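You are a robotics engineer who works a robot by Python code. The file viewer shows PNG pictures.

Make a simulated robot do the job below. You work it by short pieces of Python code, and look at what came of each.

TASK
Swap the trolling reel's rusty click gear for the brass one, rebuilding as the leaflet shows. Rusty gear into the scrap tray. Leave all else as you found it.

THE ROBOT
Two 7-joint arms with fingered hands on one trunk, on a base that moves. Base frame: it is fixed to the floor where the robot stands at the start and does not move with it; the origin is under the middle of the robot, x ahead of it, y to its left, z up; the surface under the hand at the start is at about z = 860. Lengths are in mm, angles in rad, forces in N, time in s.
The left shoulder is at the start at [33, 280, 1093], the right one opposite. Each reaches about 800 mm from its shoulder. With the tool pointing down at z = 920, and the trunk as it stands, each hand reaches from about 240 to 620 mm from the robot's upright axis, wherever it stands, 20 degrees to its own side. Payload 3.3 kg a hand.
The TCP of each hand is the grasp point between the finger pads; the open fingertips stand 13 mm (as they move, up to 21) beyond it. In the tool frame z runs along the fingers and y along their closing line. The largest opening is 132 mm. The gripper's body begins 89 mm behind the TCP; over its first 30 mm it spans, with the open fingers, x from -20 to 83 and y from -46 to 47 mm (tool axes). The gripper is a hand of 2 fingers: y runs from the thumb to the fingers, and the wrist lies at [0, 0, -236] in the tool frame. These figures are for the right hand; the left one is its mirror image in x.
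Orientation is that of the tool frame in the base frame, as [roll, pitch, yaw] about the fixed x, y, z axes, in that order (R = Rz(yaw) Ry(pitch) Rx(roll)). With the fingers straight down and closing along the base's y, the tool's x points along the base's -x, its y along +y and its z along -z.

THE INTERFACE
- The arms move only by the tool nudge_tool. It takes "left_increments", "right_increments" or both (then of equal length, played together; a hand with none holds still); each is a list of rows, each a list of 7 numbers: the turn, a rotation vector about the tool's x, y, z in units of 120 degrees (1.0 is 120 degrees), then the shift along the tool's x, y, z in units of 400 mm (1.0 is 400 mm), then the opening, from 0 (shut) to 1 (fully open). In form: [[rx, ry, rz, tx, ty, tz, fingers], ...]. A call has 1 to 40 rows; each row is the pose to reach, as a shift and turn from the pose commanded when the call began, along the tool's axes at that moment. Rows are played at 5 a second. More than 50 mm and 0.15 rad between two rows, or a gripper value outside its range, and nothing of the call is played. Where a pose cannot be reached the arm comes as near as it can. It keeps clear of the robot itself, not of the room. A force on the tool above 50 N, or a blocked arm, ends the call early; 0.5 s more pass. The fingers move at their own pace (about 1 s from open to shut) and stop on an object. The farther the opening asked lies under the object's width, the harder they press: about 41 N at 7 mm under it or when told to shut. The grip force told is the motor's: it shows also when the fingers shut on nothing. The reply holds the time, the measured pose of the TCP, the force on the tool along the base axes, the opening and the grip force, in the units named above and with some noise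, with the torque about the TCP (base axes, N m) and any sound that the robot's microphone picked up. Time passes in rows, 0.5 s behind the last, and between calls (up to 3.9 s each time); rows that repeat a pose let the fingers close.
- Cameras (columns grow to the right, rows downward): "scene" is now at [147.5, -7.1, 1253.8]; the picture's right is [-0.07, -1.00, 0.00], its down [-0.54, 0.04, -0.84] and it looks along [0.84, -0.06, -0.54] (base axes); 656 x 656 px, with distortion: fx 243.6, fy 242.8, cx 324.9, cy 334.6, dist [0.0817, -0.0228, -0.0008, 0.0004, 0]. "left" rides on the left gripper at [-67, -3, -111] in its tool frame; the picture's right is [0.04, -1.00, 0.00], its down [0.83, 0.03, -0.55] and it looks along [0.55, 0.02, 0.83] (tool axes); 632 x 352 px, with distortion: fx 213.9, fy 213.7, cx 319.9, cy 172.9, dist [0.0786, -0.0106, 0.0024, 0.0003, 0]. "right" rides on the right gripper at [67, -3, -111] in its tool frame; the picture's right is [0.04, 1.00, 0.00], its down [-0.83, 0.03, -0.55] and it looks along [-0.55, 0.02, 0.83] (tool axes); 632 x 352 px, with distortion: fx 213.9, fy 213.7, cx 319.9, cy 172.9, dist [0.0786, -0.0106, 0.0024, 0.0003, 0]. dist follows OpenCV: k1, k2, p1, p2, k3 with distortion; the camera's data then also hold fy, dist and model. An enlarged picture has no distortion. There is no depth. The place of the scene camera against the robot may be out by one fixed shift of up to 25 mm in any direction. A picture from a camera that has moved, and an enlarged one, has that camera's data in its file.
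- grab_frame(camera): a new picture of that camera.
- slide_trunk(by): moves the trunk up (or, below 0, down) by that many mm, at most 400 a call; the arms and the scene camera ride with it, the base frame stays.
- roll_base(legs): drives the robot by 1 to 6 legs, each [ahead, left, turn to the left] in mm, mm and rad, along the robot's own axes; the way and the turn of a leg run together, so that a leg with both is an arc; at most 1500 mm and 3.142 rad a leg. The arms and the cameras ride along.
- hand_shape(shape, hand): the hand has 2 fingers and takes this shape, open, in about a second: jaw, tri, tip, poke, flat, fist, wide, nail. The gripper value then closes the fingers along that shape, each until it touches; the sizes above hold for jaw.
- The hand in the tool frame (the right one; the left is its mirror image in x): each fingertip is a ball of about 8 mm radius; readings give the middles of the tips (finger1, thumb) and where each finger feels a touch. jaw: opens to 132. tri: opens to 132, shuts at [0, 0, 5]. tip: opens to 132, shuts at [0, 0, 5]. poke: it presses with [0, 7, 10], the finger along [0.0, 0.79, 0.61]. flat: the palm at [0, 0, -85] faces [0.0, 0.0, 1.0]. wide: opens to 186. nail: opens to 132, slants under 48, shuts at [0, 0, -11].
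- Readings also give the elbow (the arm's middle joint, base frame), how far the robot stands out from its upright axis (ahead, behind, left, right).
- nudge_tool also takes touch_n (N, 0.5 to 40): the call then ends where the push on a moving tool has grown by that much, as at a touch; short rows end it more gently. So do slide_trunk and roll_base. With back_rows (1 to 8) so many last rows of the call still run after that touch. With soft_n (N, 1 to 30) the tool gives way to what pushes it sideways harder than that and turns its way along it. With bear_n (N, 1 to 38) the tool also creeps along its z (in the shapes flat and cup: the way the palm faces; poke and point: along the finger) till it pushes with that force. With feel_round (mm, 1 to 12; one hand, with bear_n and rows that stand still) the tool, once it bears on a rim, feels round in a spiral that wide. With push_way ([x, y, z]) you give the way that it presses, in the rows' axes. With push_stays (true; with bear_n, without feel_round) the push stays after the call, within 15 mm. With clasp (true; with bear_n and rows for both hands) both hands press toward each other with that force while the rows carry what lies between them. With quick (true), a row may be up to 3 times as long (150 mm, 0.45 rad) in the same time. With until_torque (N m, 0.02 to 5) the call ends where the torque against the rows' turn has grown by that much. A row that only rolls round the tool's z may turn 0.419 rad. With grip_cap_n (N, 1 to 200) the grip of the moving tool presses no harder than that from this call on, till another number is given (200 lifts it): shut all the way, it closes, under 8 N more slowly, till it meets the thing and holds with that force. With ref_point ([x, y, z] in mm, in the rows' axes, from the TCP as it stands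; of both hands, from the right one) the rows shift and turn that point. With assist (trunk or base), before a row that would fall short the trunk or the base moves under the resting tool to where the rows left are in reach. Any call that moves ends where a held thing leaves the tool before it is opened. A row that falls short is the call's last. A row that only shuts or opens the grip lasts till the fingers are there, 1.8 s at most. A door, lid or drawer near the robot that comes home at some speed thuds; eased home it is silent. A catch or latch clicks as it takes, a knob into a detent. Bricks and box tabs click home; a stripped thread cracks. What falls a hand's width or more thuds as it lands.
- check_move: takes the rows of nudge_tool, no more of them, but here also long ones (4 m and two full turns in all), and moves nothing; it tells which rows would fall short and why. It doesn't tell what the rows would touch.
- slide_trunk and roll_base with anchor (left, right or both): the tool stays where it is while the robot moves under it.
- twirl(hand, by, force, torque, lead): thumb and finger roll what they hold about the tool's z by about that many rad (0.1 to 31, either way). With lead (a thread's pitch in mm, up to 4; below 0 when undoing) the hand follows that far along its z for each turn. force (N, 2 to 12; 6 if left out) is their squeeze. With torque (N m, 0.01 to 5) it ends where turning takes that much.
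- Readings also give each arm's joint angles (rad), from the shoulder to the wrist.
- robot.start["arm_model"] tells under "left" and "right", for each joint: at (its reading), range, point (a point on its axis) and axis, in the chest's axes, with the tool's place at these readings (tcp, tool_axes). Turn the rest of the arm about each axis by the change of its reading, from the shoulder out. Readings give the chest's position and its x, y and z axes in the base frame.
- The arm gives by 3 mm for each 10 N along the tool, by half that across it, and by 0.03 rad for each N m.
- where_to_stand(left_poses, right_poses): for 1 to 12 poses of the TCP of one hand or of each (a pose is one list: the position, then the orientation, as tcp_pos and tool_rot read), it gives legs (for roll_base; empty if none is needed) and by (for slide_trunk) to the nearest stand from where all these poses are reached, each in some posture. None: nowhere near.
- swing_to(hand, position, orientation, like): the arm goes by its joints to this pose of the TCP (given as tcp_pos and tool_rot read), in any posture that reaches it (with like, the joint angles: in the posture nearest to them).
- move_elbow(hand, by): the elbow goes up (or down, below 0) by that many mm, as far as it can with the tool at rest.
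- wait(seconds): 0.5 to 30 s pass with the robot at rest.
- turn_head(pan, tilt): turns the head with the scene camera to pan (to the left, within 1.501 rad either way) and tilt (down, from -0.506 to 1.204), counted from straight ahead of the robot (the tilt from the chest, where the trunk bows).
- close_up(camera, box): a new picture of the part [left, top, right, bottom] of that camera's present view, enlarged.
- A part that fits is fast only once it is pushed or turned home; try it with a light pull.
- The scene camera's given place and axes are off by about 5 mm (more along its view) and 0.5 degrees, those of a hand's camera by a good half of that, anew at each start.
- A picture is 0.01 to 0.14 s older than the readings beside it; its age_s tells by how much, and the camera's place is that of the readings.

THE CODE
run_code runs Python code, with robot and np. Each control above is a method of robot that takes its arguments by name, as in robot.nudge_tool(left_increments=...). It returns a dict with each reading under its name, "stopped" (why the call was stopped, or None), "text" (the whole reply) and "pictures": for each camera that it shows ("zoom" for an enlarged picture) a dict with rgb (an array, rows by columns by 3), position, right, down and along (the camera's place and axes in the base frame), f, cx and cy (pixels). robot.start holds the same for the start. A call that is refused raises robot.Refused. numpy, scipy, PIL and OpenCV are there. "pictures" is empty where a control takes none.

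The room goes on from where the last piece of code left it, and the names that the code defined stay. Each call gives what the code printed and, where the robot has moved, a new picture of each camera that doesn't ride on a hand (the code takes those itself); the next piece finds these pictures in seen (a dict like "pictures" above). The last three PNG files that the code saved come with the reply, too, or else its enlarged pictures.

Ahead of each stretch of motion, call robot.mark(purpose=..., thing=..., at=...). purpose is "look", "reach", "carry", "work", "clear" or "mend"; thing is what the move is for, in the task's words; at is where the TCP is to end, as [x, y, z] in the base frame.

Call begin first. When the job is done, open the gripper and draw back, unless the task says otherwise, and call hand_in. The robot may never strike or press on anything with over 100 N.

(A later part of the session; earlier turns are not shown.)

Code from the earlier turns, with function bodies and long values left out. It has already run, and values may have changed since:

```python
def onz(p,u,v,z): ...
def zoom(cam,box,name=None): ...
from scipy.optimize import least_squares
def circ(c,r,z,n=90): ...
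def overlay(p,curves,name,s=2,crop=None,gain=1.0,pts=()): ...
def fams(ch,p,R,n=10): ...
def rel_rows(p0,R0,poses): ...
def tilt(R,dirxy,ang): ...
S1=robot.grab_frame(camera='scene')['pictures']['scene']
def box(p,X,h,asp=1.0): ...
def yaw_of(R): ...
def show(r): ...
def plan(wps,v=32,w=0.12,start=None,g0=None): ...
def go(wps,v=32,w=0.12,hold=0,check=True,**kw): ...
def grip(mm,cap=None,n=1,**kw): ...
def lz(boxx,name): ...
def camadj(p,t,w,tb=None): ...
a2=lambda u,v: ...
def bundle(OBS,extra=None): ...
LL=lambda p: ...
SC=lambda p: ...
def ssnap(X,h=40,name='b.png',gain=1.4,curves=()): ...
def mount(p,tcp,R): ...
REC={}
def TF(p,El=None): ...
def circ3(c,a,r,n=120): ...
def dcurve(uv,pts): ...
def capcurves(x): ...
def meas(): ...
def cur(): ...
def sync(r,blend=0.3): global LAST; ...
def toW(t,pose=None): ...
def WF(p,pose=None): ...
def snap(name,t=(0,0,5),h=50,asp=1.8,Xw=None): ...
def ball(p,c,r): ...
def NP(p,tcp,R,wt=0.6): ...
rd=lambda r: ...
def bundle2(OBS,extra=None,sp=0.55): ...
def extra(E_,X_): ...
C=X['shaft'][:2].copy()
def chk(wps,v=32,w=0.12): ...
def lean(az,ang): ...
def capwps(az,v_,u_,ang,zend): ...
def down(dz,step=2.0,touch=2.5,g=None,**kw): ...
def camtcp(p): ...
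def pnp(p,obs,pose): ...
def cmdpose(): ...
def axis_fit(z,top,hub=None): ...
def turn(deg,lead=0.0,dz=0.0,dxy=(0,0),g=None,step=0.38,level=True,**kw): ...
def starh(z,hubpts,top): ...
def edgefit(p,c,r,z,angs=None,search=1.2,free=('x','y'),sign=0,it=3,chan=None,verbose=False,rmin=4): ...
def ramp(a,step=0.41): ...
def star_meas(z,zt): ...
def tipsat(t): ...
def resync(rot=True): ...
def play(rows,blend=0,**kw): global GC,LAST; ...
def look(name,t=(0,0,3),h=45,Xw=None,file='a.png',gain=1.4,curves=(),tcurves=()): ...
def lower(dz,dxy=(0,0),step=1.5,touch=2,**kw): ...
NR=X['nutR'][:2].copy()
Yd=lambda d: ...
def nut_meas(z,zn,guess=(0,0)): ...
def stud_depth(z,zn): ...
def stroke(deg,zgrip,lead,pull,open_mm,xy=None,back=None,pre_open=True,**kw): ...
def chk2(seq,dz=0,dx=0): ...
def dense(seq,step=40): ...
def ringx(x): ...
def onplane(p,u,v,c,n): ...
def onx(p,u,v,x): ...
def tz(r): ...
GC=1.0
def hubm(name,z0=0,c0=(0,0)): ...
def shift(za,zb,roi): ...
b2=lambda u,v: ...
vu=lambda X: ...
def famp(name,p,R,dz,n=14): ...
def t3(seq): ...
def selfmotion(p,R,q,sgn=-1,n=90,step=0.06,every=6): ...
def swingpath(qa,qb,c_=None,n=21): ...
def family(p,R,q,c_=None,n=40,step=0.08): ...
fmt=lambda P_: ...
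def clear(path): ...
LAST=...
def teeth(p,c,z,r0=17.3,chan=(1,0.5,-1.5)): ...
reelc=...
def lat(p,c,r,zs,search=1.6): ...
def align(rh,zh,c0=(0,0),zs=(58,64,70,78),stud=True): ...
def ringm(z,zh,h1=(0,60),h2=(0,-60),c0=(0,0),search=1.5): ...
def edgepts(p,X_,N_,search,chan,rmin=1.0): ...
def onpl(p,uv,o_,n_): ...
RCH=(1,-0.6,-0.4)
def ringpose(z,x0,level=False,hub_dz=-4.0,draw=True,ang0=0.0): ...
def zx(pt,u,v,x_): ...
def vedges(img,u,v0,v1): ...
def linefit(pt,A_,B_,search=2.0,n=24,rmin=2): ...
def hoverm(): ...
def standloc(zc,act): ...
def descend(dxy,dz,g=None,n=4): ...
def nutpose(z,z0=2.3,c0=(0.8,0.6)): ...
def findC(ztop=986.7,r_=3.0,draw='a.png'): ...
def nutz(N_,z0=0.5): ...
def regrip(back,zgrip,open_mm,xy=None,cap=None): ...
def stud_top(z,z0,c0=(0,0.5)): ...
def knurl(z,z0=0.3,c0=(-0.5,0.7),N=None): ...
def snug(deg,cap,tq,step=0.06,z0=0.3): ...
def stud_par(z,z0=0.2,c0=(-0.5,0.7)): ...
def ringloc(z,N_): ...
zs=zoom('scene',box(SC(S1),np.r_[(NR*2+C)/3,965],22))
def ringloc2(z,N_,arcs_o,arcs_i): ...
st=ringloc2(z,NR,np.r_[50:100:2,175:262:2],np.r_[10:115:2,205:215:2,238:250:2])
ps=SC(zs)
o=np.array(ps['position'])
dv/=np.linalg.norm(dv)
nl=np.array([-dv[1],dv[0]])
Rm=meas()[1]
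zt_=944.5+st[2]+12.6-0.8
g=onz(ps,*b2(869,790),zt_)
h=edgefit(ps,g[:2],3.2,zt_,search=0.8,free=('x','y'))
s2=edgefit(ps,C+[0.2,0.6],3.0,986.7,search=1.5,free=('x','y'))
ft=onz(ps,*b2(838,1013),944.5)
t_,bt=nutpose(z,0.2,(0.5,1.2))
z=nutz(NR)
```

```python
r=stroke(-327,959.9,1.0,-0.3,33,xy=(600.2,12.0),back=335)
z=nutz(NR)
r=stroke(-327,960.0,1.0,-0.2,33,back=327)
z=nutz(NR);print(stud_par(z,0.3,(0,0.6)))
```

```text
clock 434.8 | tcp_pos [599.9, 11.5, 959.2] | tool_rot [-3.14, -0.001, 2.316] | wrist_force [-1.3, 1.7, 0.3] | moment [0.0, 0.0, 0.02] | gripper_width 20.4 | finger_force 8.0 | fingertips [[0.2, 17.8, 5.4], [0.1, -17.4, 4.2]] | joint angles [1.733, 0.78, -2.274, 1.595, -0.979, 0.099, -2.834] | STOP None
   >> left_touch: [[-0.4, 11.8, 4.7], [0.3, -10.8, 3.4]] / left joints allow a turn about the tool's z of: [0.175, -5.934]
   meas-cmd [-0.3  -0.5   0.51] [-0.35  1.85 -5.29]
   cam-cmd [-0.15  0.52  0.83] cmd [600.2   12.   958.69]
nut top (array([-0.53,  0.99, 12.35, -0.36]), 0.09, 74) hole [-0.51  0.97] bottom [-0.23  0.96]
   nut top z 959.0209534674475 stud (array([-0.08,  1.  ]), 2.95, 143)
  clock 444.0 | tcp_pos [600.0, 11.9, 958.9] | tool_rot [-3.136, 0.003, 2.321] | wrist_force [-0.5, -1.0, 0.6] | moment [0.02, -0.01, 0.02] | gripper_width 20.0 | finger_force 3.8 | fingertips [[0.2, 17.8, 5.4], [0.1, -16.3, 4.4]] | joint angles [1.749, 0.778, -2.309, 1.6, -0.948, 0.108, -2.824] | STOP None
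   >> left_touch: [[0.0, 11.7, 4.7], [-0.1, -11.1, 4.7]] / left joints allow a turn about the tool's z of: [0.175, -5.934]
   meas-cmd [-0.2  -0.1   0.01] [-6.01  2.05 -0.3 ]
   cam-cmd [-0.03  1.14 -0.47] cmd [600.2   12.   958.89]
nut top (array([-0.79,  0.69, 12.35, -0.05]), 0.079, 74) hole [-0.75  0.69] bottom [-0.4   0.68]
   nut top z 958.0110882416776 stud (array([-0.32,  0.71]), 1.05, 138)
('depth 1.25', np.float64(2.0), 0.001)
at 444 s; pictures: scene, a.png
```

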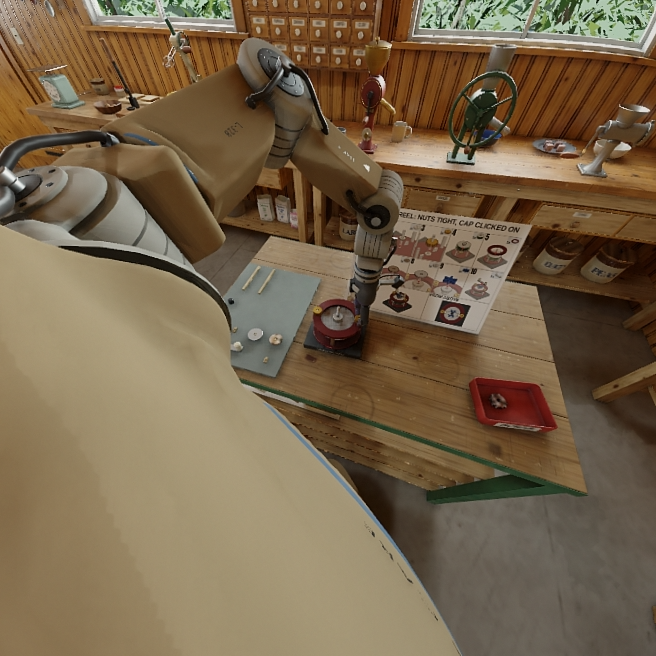

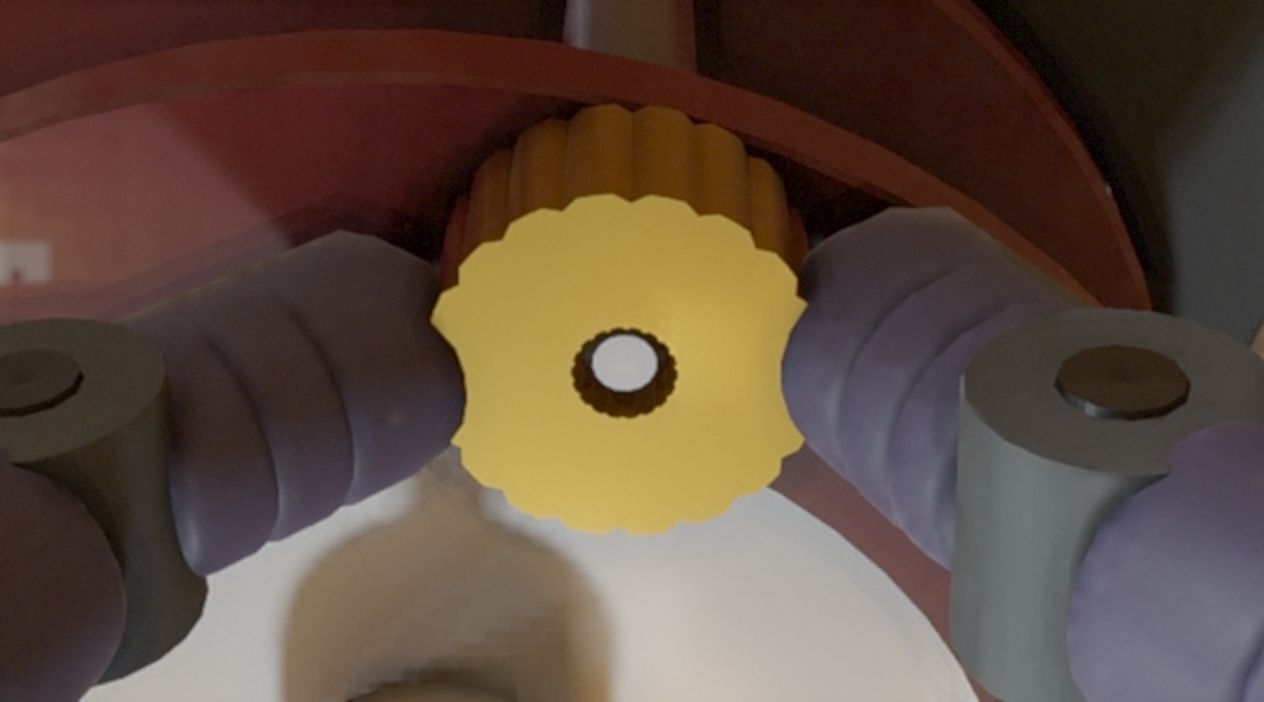

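```python
r=regrip(245,959.9,33,cap=22)
y0=np.degrees(LAST['left_tool_rot'][2])
r=turn(-235,lead=0.8,dz=0,step=0.2,until_torque=0.22)
print('turned',(y0-np.degrees(LAST['left_tool_rot'][2]))%360,[l for l in r['text'].split('\n') if not l.startswith(('left_','right_','chest','head','robot','stands','trunk'))])
z=nutz(NR);print(stud_par(z,0.8,(-0.3,0.6)))
```

```text
clock 448.9 | tcp_pos [597.9, 12.7, 960.3] | tool_rot [-3.139, 0.007, 0.313] | wrist_force [-2.3, 0.6, 0.4] | moment [0.0, 0.02, 0.0] | gripper_width 21.6 | finger_force 21.8 | fingertips [[0.3, 18.4, 4.9], [-0.7, -16.8, 4.2]] | joint angles [1.464, 0.869, -1.785, 1.536, -1.271, -0.058, 1.307] | STOP None
   >> left_mean force: [-1.19, 0.53, 0.14] / left_touch: [[0.8, 13.5, 3.4], [2.1, -11.6, 3.7]] / left joints allow a turn about the tool's z of: [4.538, -1.745]
   meas-cmd [-2.3  0.7  0.4] [ 0.31  7.46 -1.17]
  clock 454.2 | tcp_pos [601.3, 11.6, 959.1] | tool_rot [-3.14, -0.005, 2.593] | wrist_force [-1.8, -0.9, -0.3] | moment [-0.03, 0.0, 0.16] | gripper_width 20.1 | finger_force 21.8 | fingertips [[0.1, 16.8, 3.6], [-0.7, -16.8, 4.2]] | joint angles [1.702, 0.798, -2.199, 1.583, -1.037, 0.086, -2.583] | STOP stopped in row 22 (left hand): the torque grew by the amount asked; the commanded pose is now the measured one
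   >> left_touch: [[0.1, 12.5, 4.0], [-0.4, -11.1, 4.4]] / left joints allow a turn about the tool's z of: [0.524, -5.76] / stopped in row 22 (left hand): the torque grew by the amount asked; the commanded pose is now the measured one
   resync [600.25  12.31 959.4 ] moved [0.05 0.31 0.02] [ 4.63  0.88 94.3 ]
   meas-cmd [ 1.05 -0.71 -0.3 ] [-3.33  4.    2.9 ]
turned 229.3656227101723 ['clock: 454.2', "left joints allow a turn about the tool's z of: [0.524, -5.76]", 'stopped in row 22 (left hand): the torque grew by the amount asked; the commanded pose is now the measured one']
   cam-cmd [ 1.15 -0.43 -0.42] cmd [600.25  12.31 959.4 ]
nut top (array([ 0.15,  0.7 , 12.35,  1.34]), 0.077, 74) hole [0.19 0.72] bottom [0.42 0.71]
   nut top z 957.0014780685598 stud (array([0.62, 0.75]), 0.6, 135)
('depth 0.80', np.float64(2.01), 0.001)
at 454 s; pictures: scene, a.png
```

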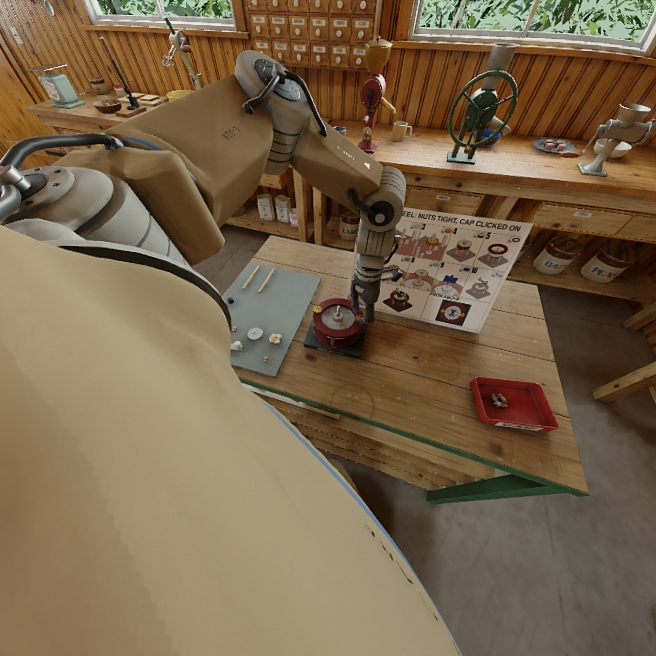

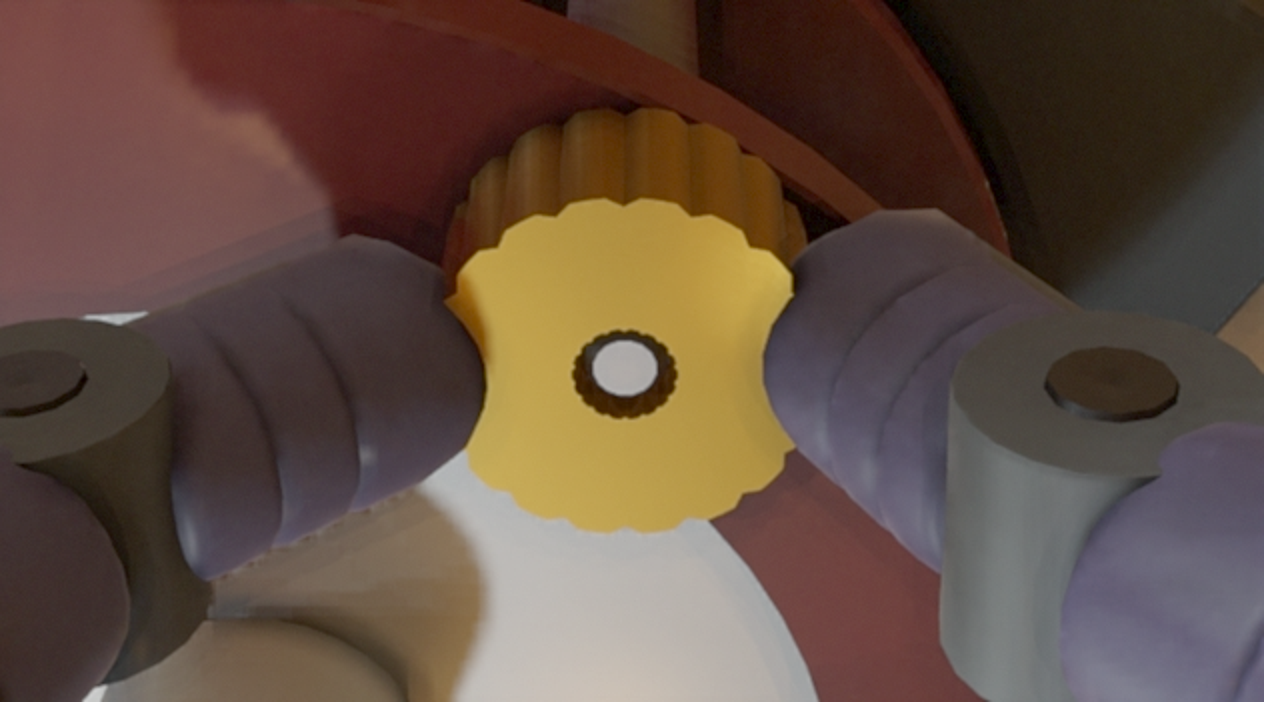

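```python
print(knurl(z,1.0,(0,0.7),N=18))
r=snug(-14,24,0.2,z0=1.0)
```

```text
(12.1, 0.125)
  clock 456.5 | tcp_pos [601.2, 11.4, 958.7] | tool_rot [3.137, -0.006, 2.358] | wrist_force [-2.8, 0.2, 1.5] | moment [0.0, 0.03, 0.26] | gripper_width 20.3 | finger_force 23.8 | fingertips [[0.1, 16.8, 3.6], [-0.1, -15.7, 3.8]] | joint angles [1.721, 0.787, -2.234, 1.593, -1.016, 0.087, -2.803] | STOP None
   >> left_touch: [[-1.0, 12.2, 4.4], [0.4, -11.0, 3.6]] / left joints allow a turn about the tool's z of: [0.175, -5.934]
   meas-cmd [ 0.95 -0.91 -0.7 ] [ 2.78  0.98 12.21]
turned 13.5 Mz 0.26 knurl (8.5, 0.124) []
at 456 s; pictures: scene, a.png
```

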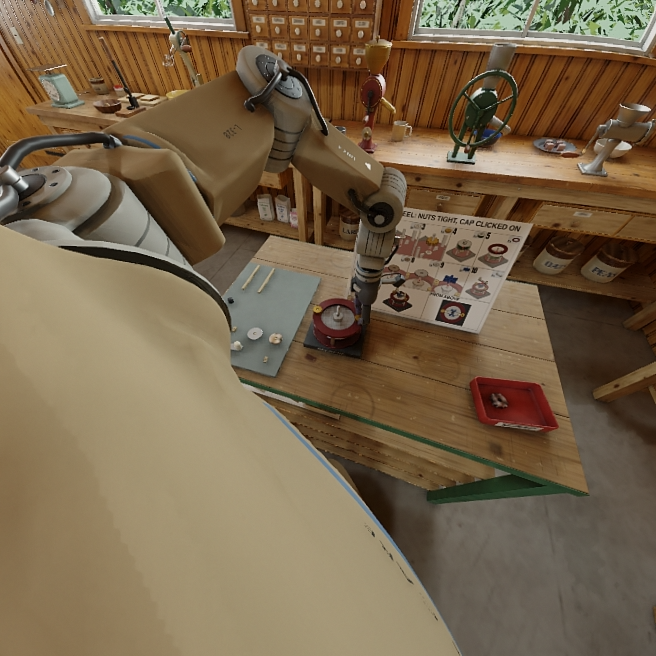

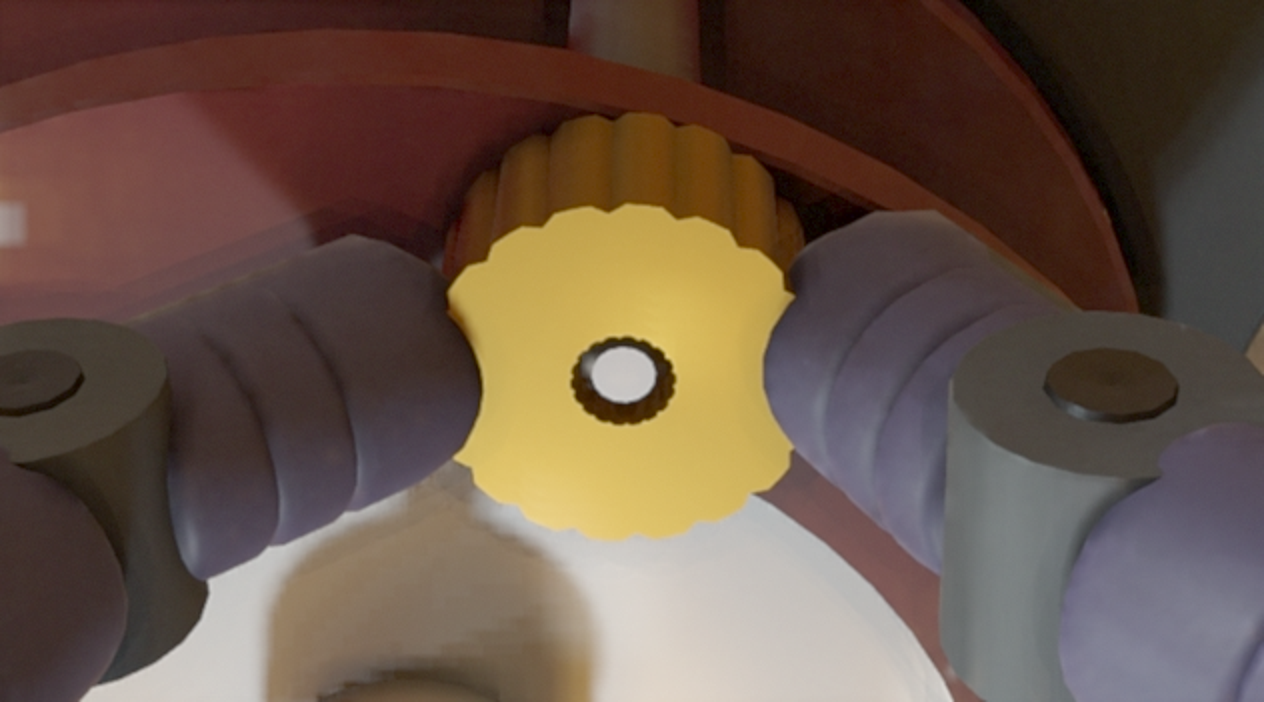

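```python
robot.mark(purpose='clear',thing='second brass nut, tight',at=[*map(float,NR),1005.0])
r=grip(33)
z=snap('mrel',t=(0,0,3),h=35);print(stud_par(z),knurl(z,0.5,N=18))
p,R=cur();pw=REC['w2_mat'][0][:2];RW2=Yd(-100)
robot.mark(purpose='reach',thing='brown washer',at=[*map(float,pw),884.5])
r=go([(np.r_[p[:2],1012],Yd(-205),36,14),(np.r_[p[:2]+(pw-p[:2])*0.6,1005],Yd(-150),47,50),(np.r_[pw,935],Yd(-112),47,25),(np.r_[pw,895],RW2,47)],v=[22,30,30,20],w=0.14)
z=look('w20',Xw=np.r_[pw,880.5],h=45,curves=[circ(pw,19,880.5),circ(pw,4.5,880.5)])
pt=TF(z);zt_=z['act'][2]-880.5
print(zt_,edgefit(pt,(0,0),19,zt_,angs=list(range(-100,101,4)),search=2.5,free=('x','y','r')),edgefit(pt,(0,0),4.5,zt_,search=2,free=('x','y','r')))
```

```text
clock 457.4 | tcp_pos [601.1, 11.5, 958.6] | tool_rot [3.139, -0.005, 2.346] | wrist_force [-0.3, 0.4, -0.1] | moment [0.01, 0.01, -0.01] | gripper_width 34.1 | finger_force 0.1 | fingertips [[-0.5, 24.3, 5.7], [-0.3, -25.7, 4.6]] | joint angles [1.721, 0.789, -2.236, 1.597, -1.014, 0.086, -2.81] | STOP None
   >> left_mean force: [-0.96, -0.65, -0.12] / left joints allow a turn about the tool's z of: [0.175, -5.934]
   meas-cmd [ 0.85 -0.81 -0.8 ] [0.67 1.7  0.22]
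('depth 0.86', np.float64(2.01), 0.002) (7.6, 0.122)
  clock 461.4 | tcp_pos [435.1, 191.7, 896.1] | tool_rot [-3.141, -0.001, -1.748] | wrist_force [-0.2, 0.7, 0.6] | moment [-0.02, 0.01, 0.0] | gripper_width 46.7 | finger_force 0.1 | fingertips [[0.1, 32.0, 5.9], [0.2, -32.4, 5.3]] | joint angles [1.532, 1.562, -2.297, 1.976, -0.845, -0.278, -1.11] | STOP None
   >> left joints allow a turn about the tool's z of: [1.745, -4.014]
   meas-cmd [-0.19  1.59  1.1 ] [-1.09 -0.41 -2.67]
   cam-cmd [0.42 1.03 0.53] cmd [435.29 190.11 895.  ]
15.312612797129987 (array([ 3.  , -0.81, 19.04, 15.31]), 0.084, 20) (array([ 3.4 , -0.35,  3.35, 15.31]), 0.095, 90)
at 461 s; pictures: scene, a.png
```

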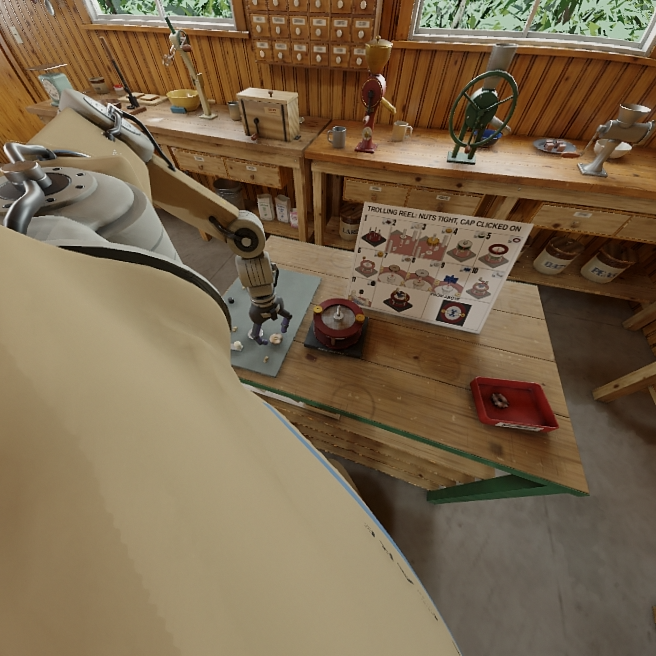

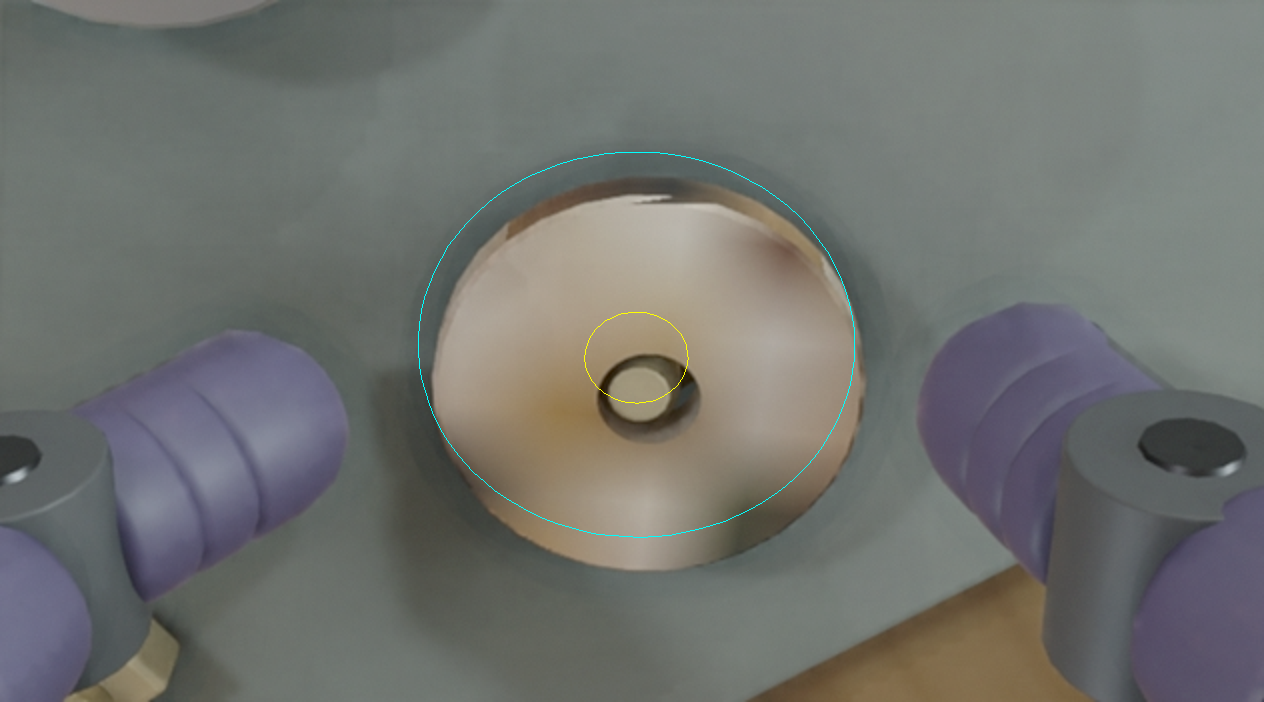

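```python
def washm(z,r_,z0,c0,arcs=None):
    pt=TF(z);arcs=list(range(-100,101,4)) if arcs is None else arcs
    o=edgefit(pt,c0,r_,z0,angs=arcs,search=1.5,free=('x','y','r'));h=edgefit(pt,o[0][:2],4.5,z0,angs=list(range(90,271,6)),search=0.8,free=('x','y'))
    print('outer',o,'hole',h);return o[0],h[0]
o,h=washm(z,19,zt_,(4,-1.1))
r=lower(14,dxy=(float(o[0])-0.3,float(o[1])-0.6),step=2.5,touch=2)
z=look('w21',t=(0,0,4),h=45,tcurves=[circ((0,0),19,3.8),circ((0,0),4.5,3.8)])
o,h=washm(z,19,z['act'][2]-880.5,(0,0.5))
```

```text
outer (array([ 4.52, -0.76, 18.97, 15.31]), 0.06, 51) hole (array([ 4.54, -0.92,  4.5 , 15.31]), 0.018, 31)
  clock 463.3 | tcp_pos [435.2, 186.0, 883.8] | tool_rot [-3.141, -0.001, -1.748] | wrist_force [0.5, 0.2, 1.4] | moment [0.02, 0.03, 0.01] | gripper_width 46.7 | finger_force 0.2 | fingertips [[-0.2, 32.4, 4.7], [0.2, -32.4, 5.3]] | joint angles [1.484, 1.52, -2.299, 1.96, -0.791, -0.286, -1.096] | STOP stopped in row 6 (left hand): the force on the tool changed by as much as was asked; the commanded pose now lies on the row's line, as far along as the tool got
   >> left_touch: [[-1.4, 32.0, 15.7], -] / left joints allow a turn about the tool's z of: [1.92, -4.014] / stopped in row 6 (left hand): the force on the tool changed by as much as was asked; the commanded pose now lies on the row's line, as far along as the tool got
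   resync [436.17 185.5  882.67] moved [ 0.26 -0.22  1.67] 
   meas-cmd [-0.97  0.5   1.13] [-1.09 -0.41 -2.67]
   cam-cmd [-0.37  0.41  0.07] cmd [436.17 185.5  882.67]
outer (array([-1.  ,  0.43, 19.12,  2.77]), 0.06, 51) hole (array([-0.79,  0.45,  4.5 ,  2.77]), 0.019, 31)
at 463 s; pictures: scene, a.png
```

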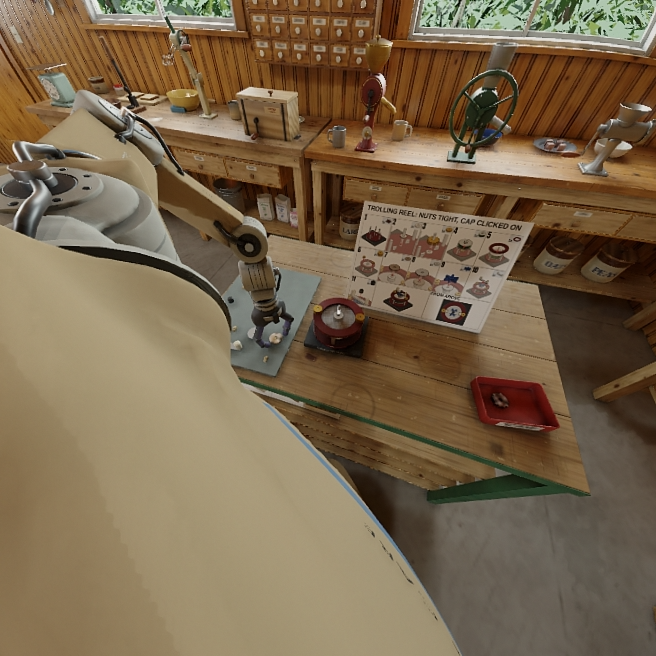

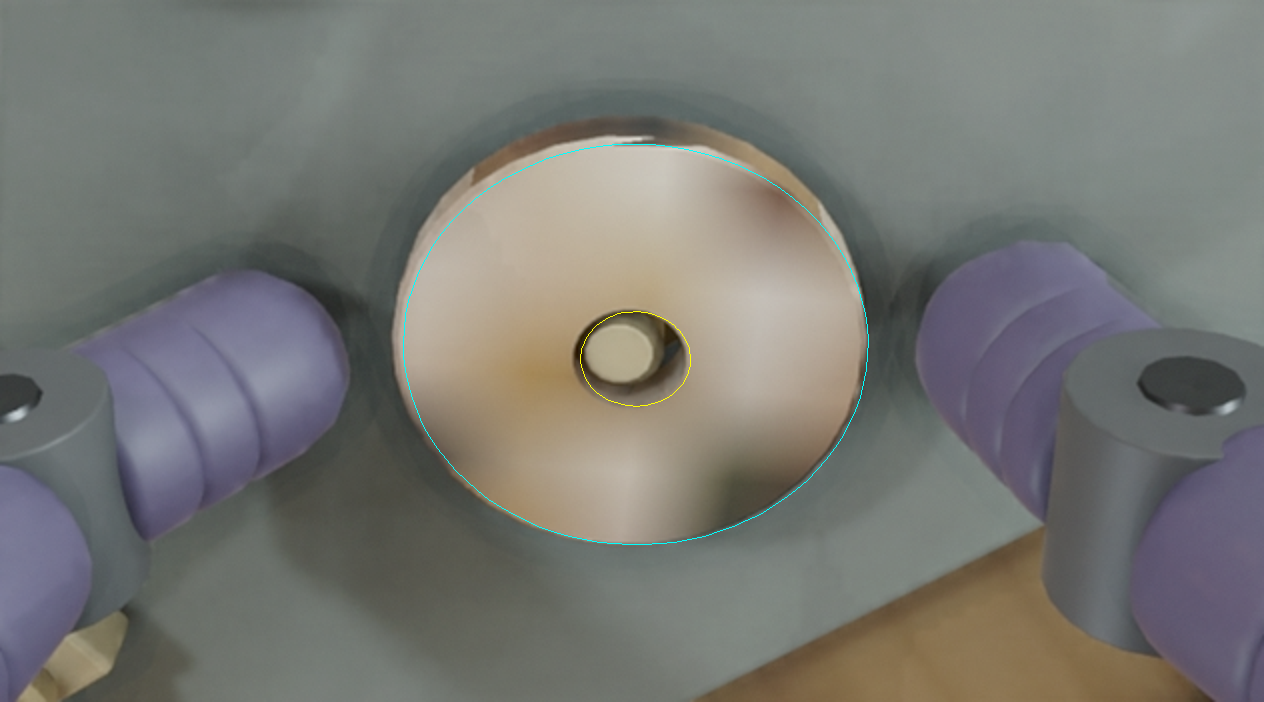

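```python
row=[0,0,0,-0.9/400,0,-0.5/400,0]
r=play([row,row,row],grip_cap_n=5)
z=snap('w22',t=(0,0,4),h=45);zw=(camtcp(z)[0][2]+meas()[0][2])/2-880.5
o,h=washm(z,19,zw,(0,0.5),arcs=list(range(-60,61,4))+list(range(100,125,4))+list(range(236,261,4)))
assert abs(h[0])<1.3
robot.mark(purpose='carry',thing='brown washer, onto the shaft',at=[*map(float,C),956.0])
p,R=cur();tg=C-(RW2@np.r_[h[:2],0])[:2]+[0.3,0.5]
r=go([(np.r_[p[:2],903],None,None,6),(np.r_[p[:2]+(tg-p[:2])*0.35,1005],None,None,45),(np.r_[tg,1010],RW2,None,8),(np.r_[tg,1000],RW2)],v=[10,28,26,7])
z=look('w23',t=(0,0,22),h=80,curves=reelc[:3],gain=1.5)
zs=zoom('scene',box(SC(S1),np.r_[C,985],22));overlay(SC(zs),[],'b.png',gain=1.8)
```

```text
clock 464.4 | tcp_pos [436.6, 186.8, 884.2] | tool_rot [-3.141, -0.001, -1.748] | wrist_force [0.9, -0.5, -0.8] | moment [0.0, 0.0, -0.02] | gripper_width 32.7 | finger_force 5.8 | fingertips [[0.4, 23.4, 4.6], [-0.6, -24.7, 3.9]] | joint angles [1.484, 1.52, -2.299, 1.957, -0.789, -0.283, -1.1] | STOP None
   >> left_mean force: [-0.1, 0.03, 0.66] / left_touch: [[-1.7, 18.1, 5.5], [1.0, -19.1, 3.8]] / left joints allow a turn about the tool's z of: [1.92, -4.014]
   meas-cmd [0.28 0.41 1.03] [-1.09 -0.41 -2.67]
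outer (array([ 0.03,  0.89, 19.34,  2.95]), 0.039, 45) hole (array([0.37, 0.98, 4.5 , 2.95]), 0.02, 31)
  clock 469.9 | tcp_pos [578.9, 64.1, 997.9] | tool_rot [-3.141, -0.001, -1.748] | wrist_force [-0.5, -0.4, -1.4] | moment [-0.01, -0.05, 0.01] | gripper_width 31.5 | finger_force 4.7 | fingertips [[0.4, 23.4, 4.6], [0.4, -22.8, 3.9]] | joint angles [1.646, 1.072, -1.908, 1.737, -1.293, -0.012, -0.761] | STOP None
   >> left_touch: [[-0.6, 19.3, 4.5], [1.8, -16.9, 4.9]] / left joints allow a turn about the tool's z of: [2.269, -3.84]
   meas-cmd [ 1.74 -2.72 -2.1 ] [-1.09 -0.41 -2.67]
   cam-cmd [ 0.26 -0.74 -3.82] cmd [ 577.16   66.82 1000.  ]
at 470 s; pictures: scene, a.png, b.png
```

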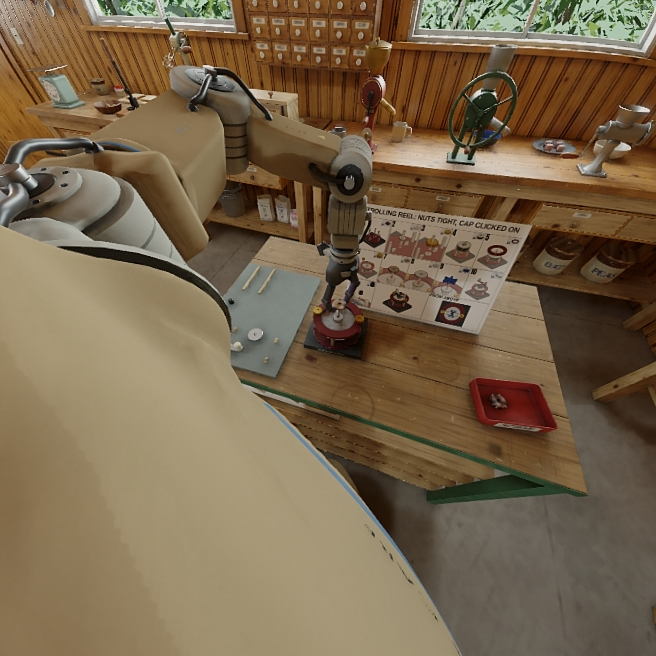

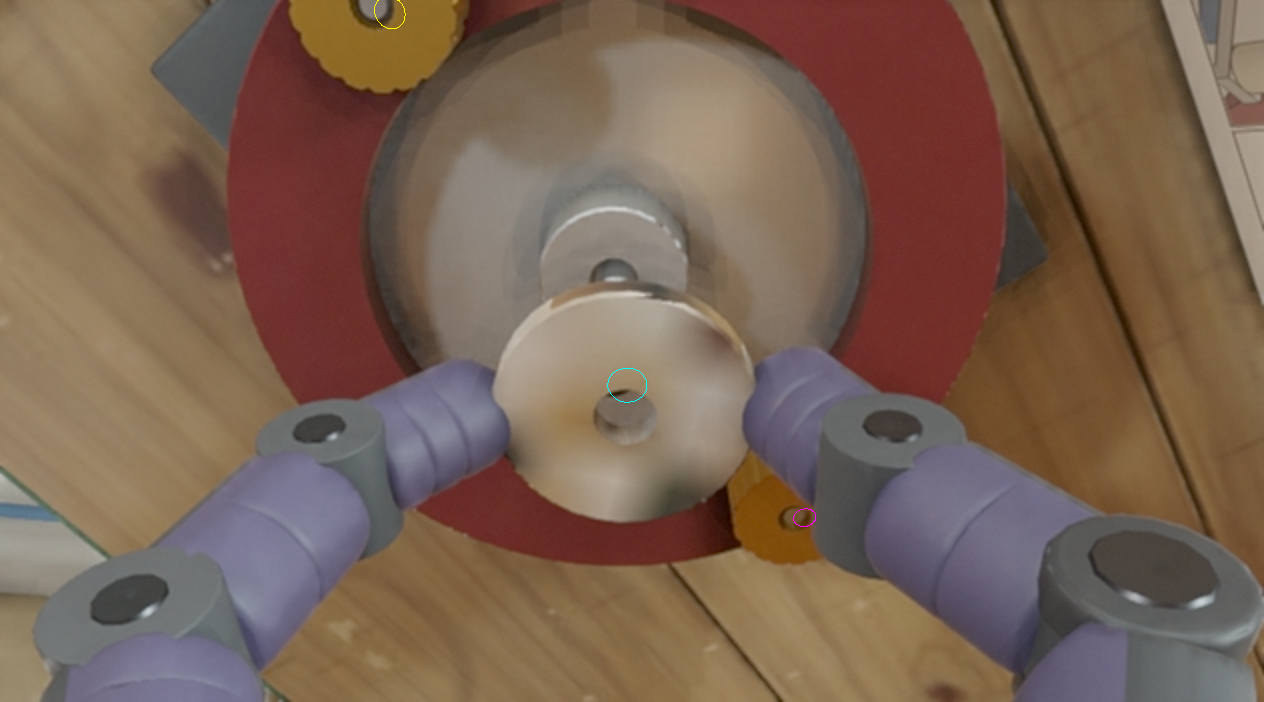

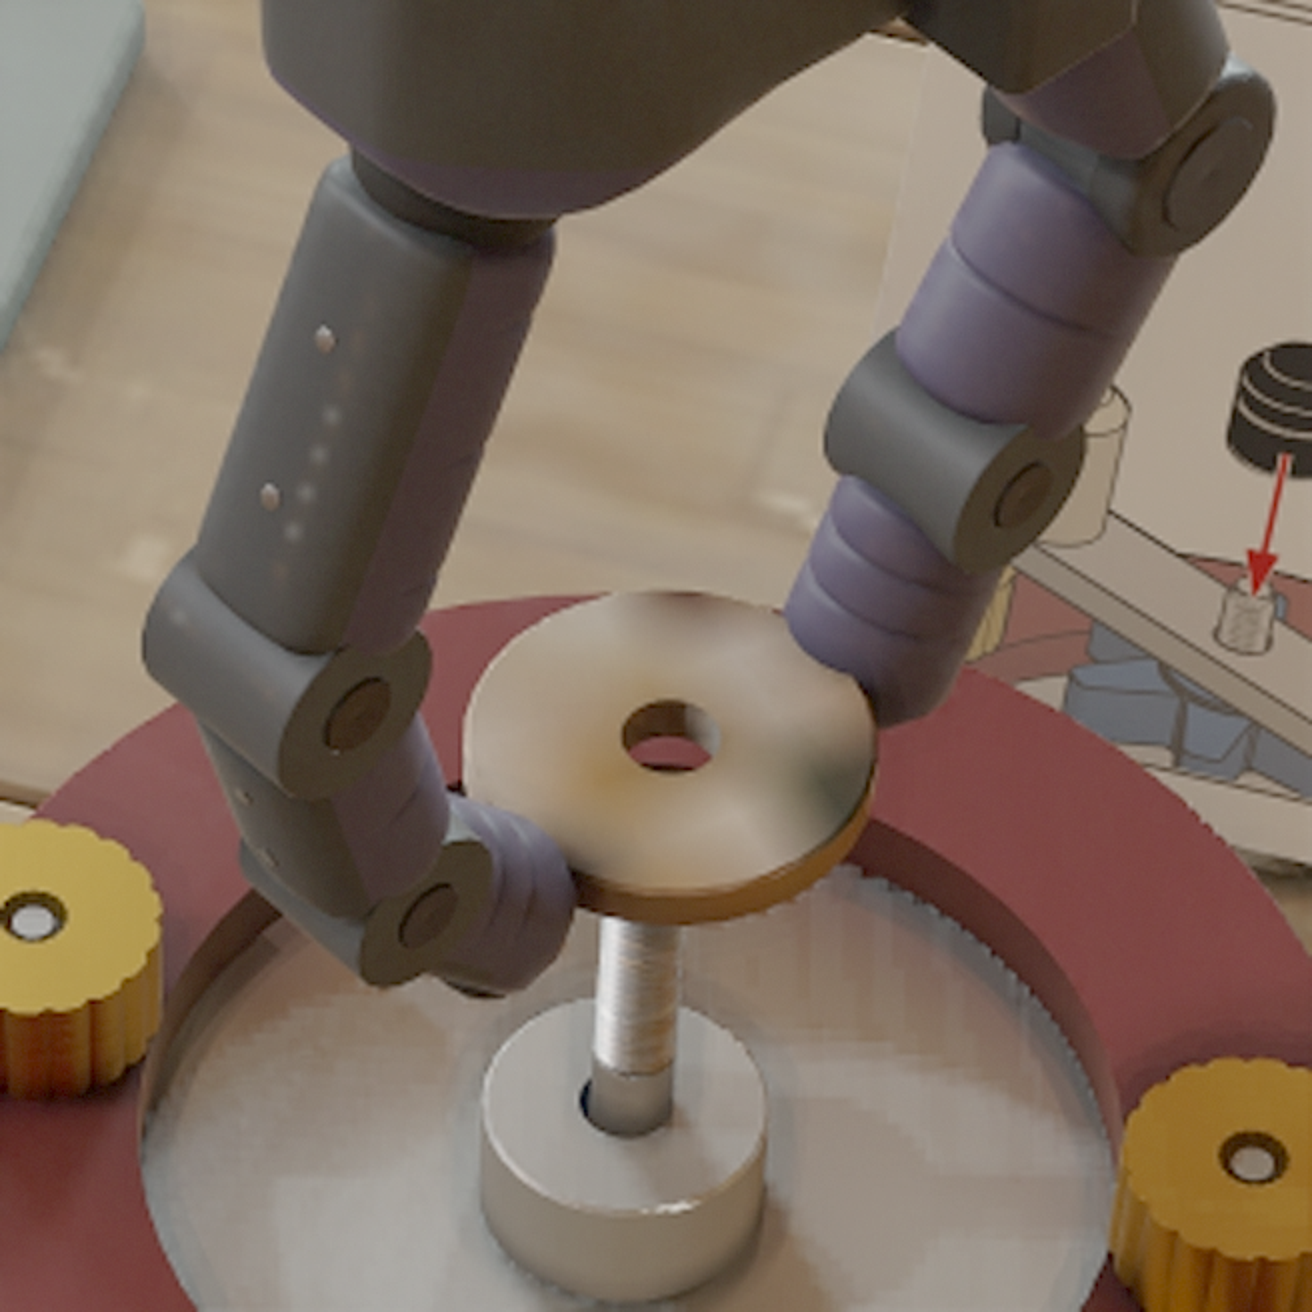

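```python
def reel_loc(z,arcs_o=np.r_[-28:29:2,62:125:2,235:298:2],arcs_i=np.r_[70:135:2,160:290:2],zq=986.7):
    Rm=meas()[1];act=z['act'];g=Rm.T@(np.r_[C,944.5]-act);pt=TF(z);x=g.copy()
    for sr in (3.0,1.5,0.7):
        obs=[]
        for r_,an in ((71.8,arcs_o),(48.0,arcs_i)):
            a=np.radians(an);N3=np.c_[np.cos(a),np.sin(a),0*a];obs.append((r_,edgepts(pt,x+r_*N3,N3,sr,RCH,1.0)))
        f=lambda y:np.concatenate([[np.linalg.norm(onz(pt,u,v,y[2])[:2]-y[:2])-r_ for u,v in uv] for r_,uv in obs])
        s=least_squares(f,x,loss='cauchy',f_scale=0.1);x=s.x
    st=x+Rm.T@[0,0,zq-944.5];print('ring',x,'readings',g,'med',np.median(np.abs(s.fun)).round(3),'-> axis at z=%.0f'%zq,st)
    overlay(pt,[circ(x[:2],71.8,x[2]),circ(x[:2],48,x[2])],'a.png',gain=1.5);return st
def scene_lat(zs,rh,zt_,px=None,guess=None,zsh=(952,954,962,966)):
    ps=SC(zs);Rm=meas()[1];n2,o2=lat(ps,C,4,zsh)
    g=onz(ps,*b2(*px),zt_)[:2] if px else guess
    h=edgefit(ps,g,rh,zt_,search=1.0,free=('x','y'))
    d=np.median(o2[:,1])-(h[0][:2]-C)@n2;nt=(Rm.T@np.r_[n2,0])[:2]
    print('scene: shaft',o2[:,1],'hole',h[0][:2]-C,h[1],'need along',nt,'=',round(d,2));return nt,d
st=reel_loc(z)
zz=snap('w23a',t=(0,0,4),h=45);o,h=washm(zz,19,2.5,(0,1.0),arcs=list(range(-60,61,4))+list(range(100,125,4))+list(range(236,261,4)))
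nt,d=scene_lat(zs,4.5,986.7+st[2]-2.5,px=(671,736))
print('hand says',(st[:2]-h[:2]),(st[:2]-h[:2])@nt)
```

```text
ring [-0.06  3.71 54.39] readings [-0.67  2.5  52.54] med 0.061 -> axis at z=987 [-0.02  3.68 12.19]
outer (array([-0.19,  1.25, 19.1 ,  2.5 ]), 0.041, 44) hole (array([0.03, 1.32, 4.5 , 2.5 ]), 0.048, 31)
scene: shaft [0.4  0.18 0.58 0.62] hole [2.44 0.82] 0.064 need along [-0.72  0.69] = 1.15
hand says [-0.05  2.37] 1.6744807667906074
at 470 s; pictures: a.png
```

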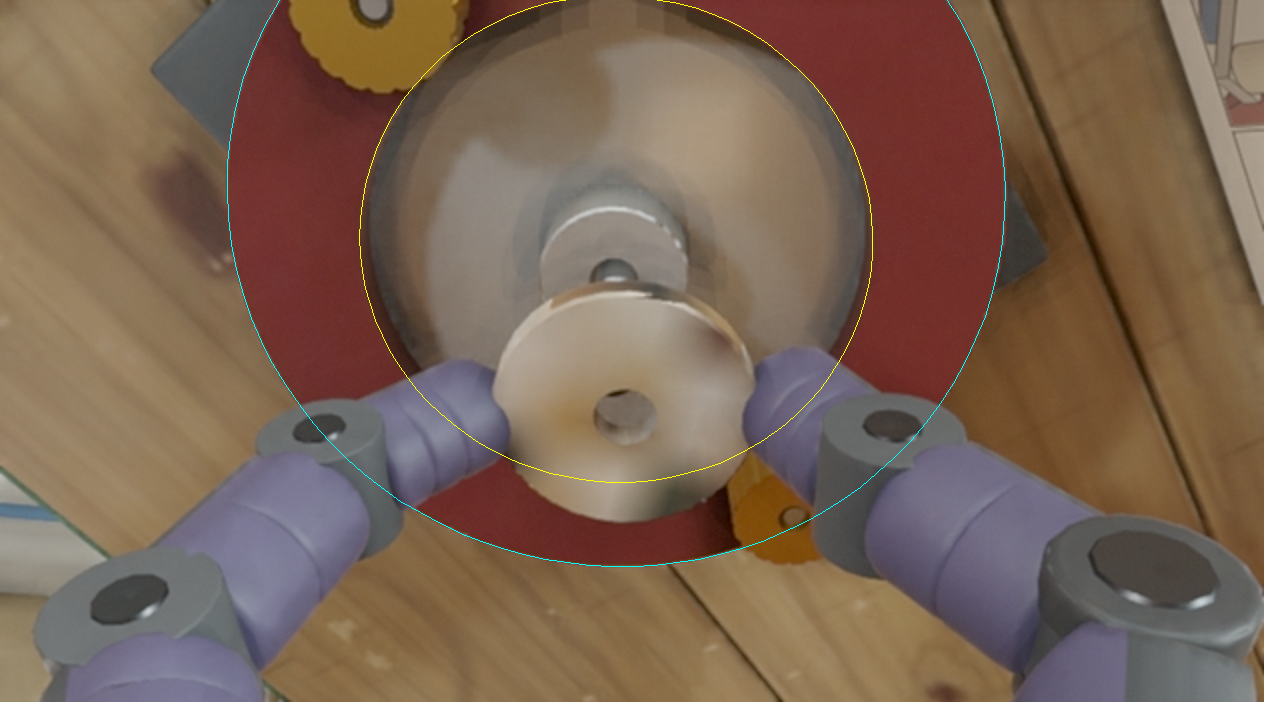

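```python
r=descend((0.2,2.1),3.2,n=3)
z=look('w24',t=(0,0,22),h=80);st=reel_loc(z)
zz=look('w24a',t=(0,0,4),h=30,tcurves=[circ(st[:2],3,st[2])]);pt=TF(zz);h=edgefit(pt,(0,1.2),4.5,2.5,angs=list(range(90,271,6)),search=1.0,free=('x','y'))[0]
print(h,'delta',st[:2]-h[:2])
```

```text
clock 470.7 | tcp_pos [577.1, 67.6, 996.3] | tool_rot [-3.14, -0.001, -1.748] | wrist_force [-0.4, -0.4, -0.2] | moment [0.0, -0.02, -0.01] | gripper_width 31.5 | finger_force 5.2 | fingertips [[0.4, 23.4, 4.6], [0.4, -22.8, 3.9]] | joint angles [1.649, 1.082, -1.908, 1.751, -1.293, -0.016, -0.757] | STOP None
   >> left_touch: [[-0.5, 17.5, 4.9], [0.7, -16.9, 4.5]] / left joints allow a turn about the tool's z of: [2.269, -3.665]
   meas-cmd [ 2.04  0.61 -0.5 ] [-1.26 -1.39 -2.67]
   cam-cmd [ 2.88  0.47 -1.15] cmd [575.06  66.99 996.8 ]
ring [ 1.39  0.66 51.88] readings [ 1.62  1.5  51.47] med 0.064 -> axis at z=987 [1.43 0.59 9.68]
   cam-cmd [ 2.88  0.47 -1.15] cmd [575.06  66.99 996.8 ]
[0.09 1.32 4.5  2.5 ] delta [ 1.35 -0.73]
at 471 s; pictures: scene, a.png
```

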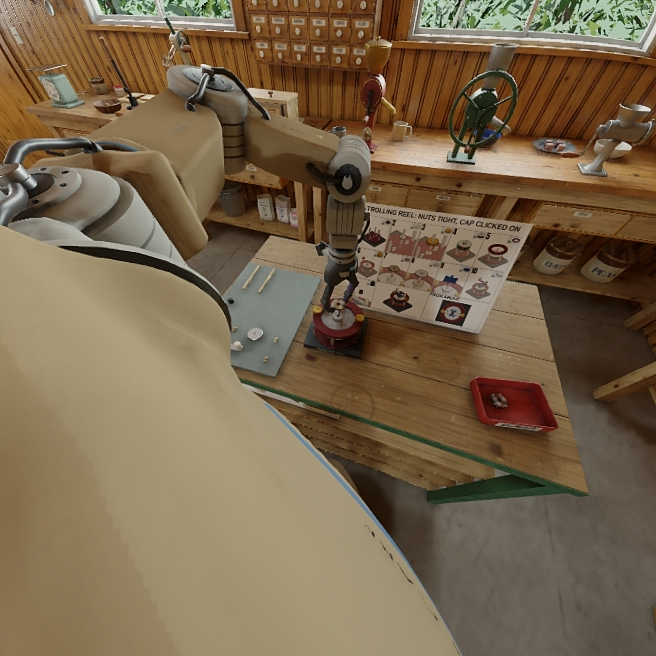

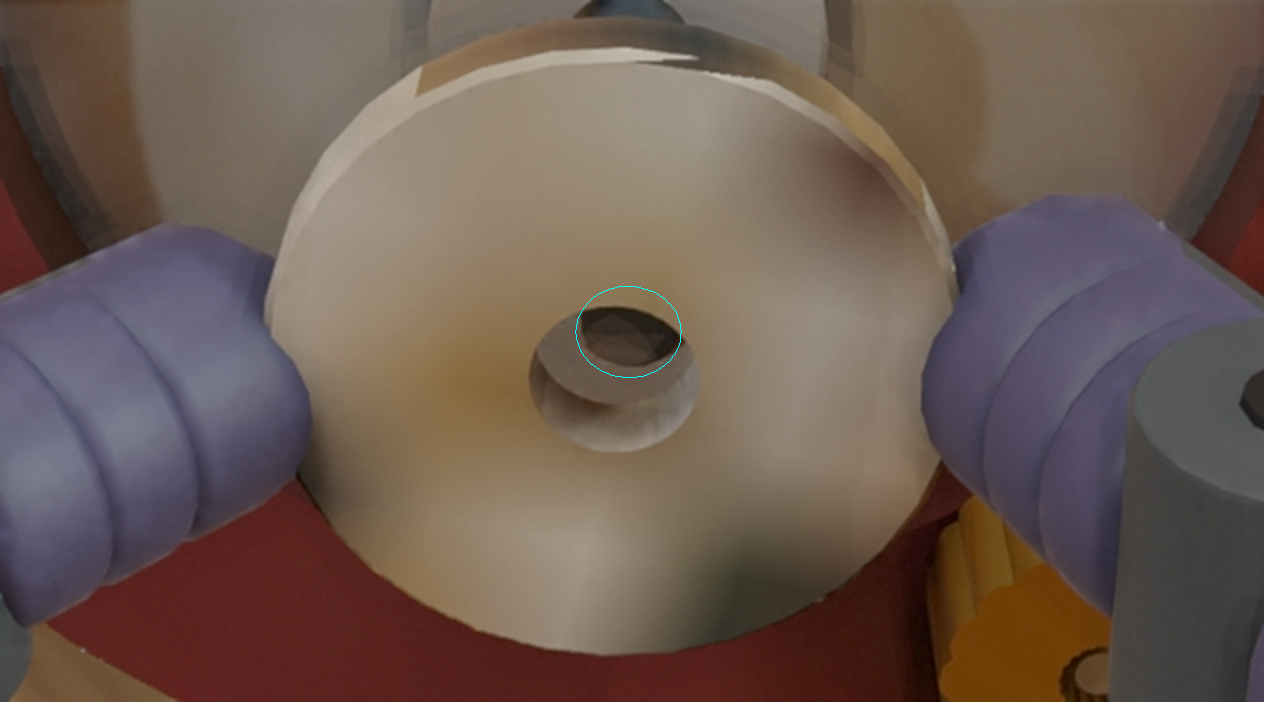

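```python
def slide(ds,dxy,touch=2.5):
    return play([[0,0,0,dxy[0]/400,dxy[1]/400,d/400,GC] for d in ds],touch_n=touch)
r=slide([1,2.5,4.5,7,11,16,21,26,31,35,38,40.5,43],(0.6,-0.7),touch=3)
z=look('w25',t=(0,0,4),h=60,gain=1.5)
```

```text
clock 473.6 | tcp_pos [575.4, 66.0, 952.8] | tool_rot [-3.141, -0.001, -1.748] | wrist_force [-0.4, 0.6, 2.7] | moment [0.02, 0.01, -0.03] | gripper_width 31.5 | finger_force 5.1 | fingertips [[0.4, 23.4, 4.6], [-0.1, -23.1, 4.2]] | joint angles [1.532, 1.045, -1.929, 1.681, -1.178, -0.065, -0.792] | STOP None
   >> left_touch: [[-1.1, 17.6, 5.1], [1.3, -17.5, 3.4]] / left joints allow a turn about the tool's z of: [2.269, -3.84]
   meas-cmd [-0.25 -0.28 -1.  ] [-1.09 -0.41 -2.67]
   cam-cmd [ 0.05 -0.74 -0.36] cmd [575.65  66.28 953.8 ]
at 474 s; pictures: scene, a.png
```

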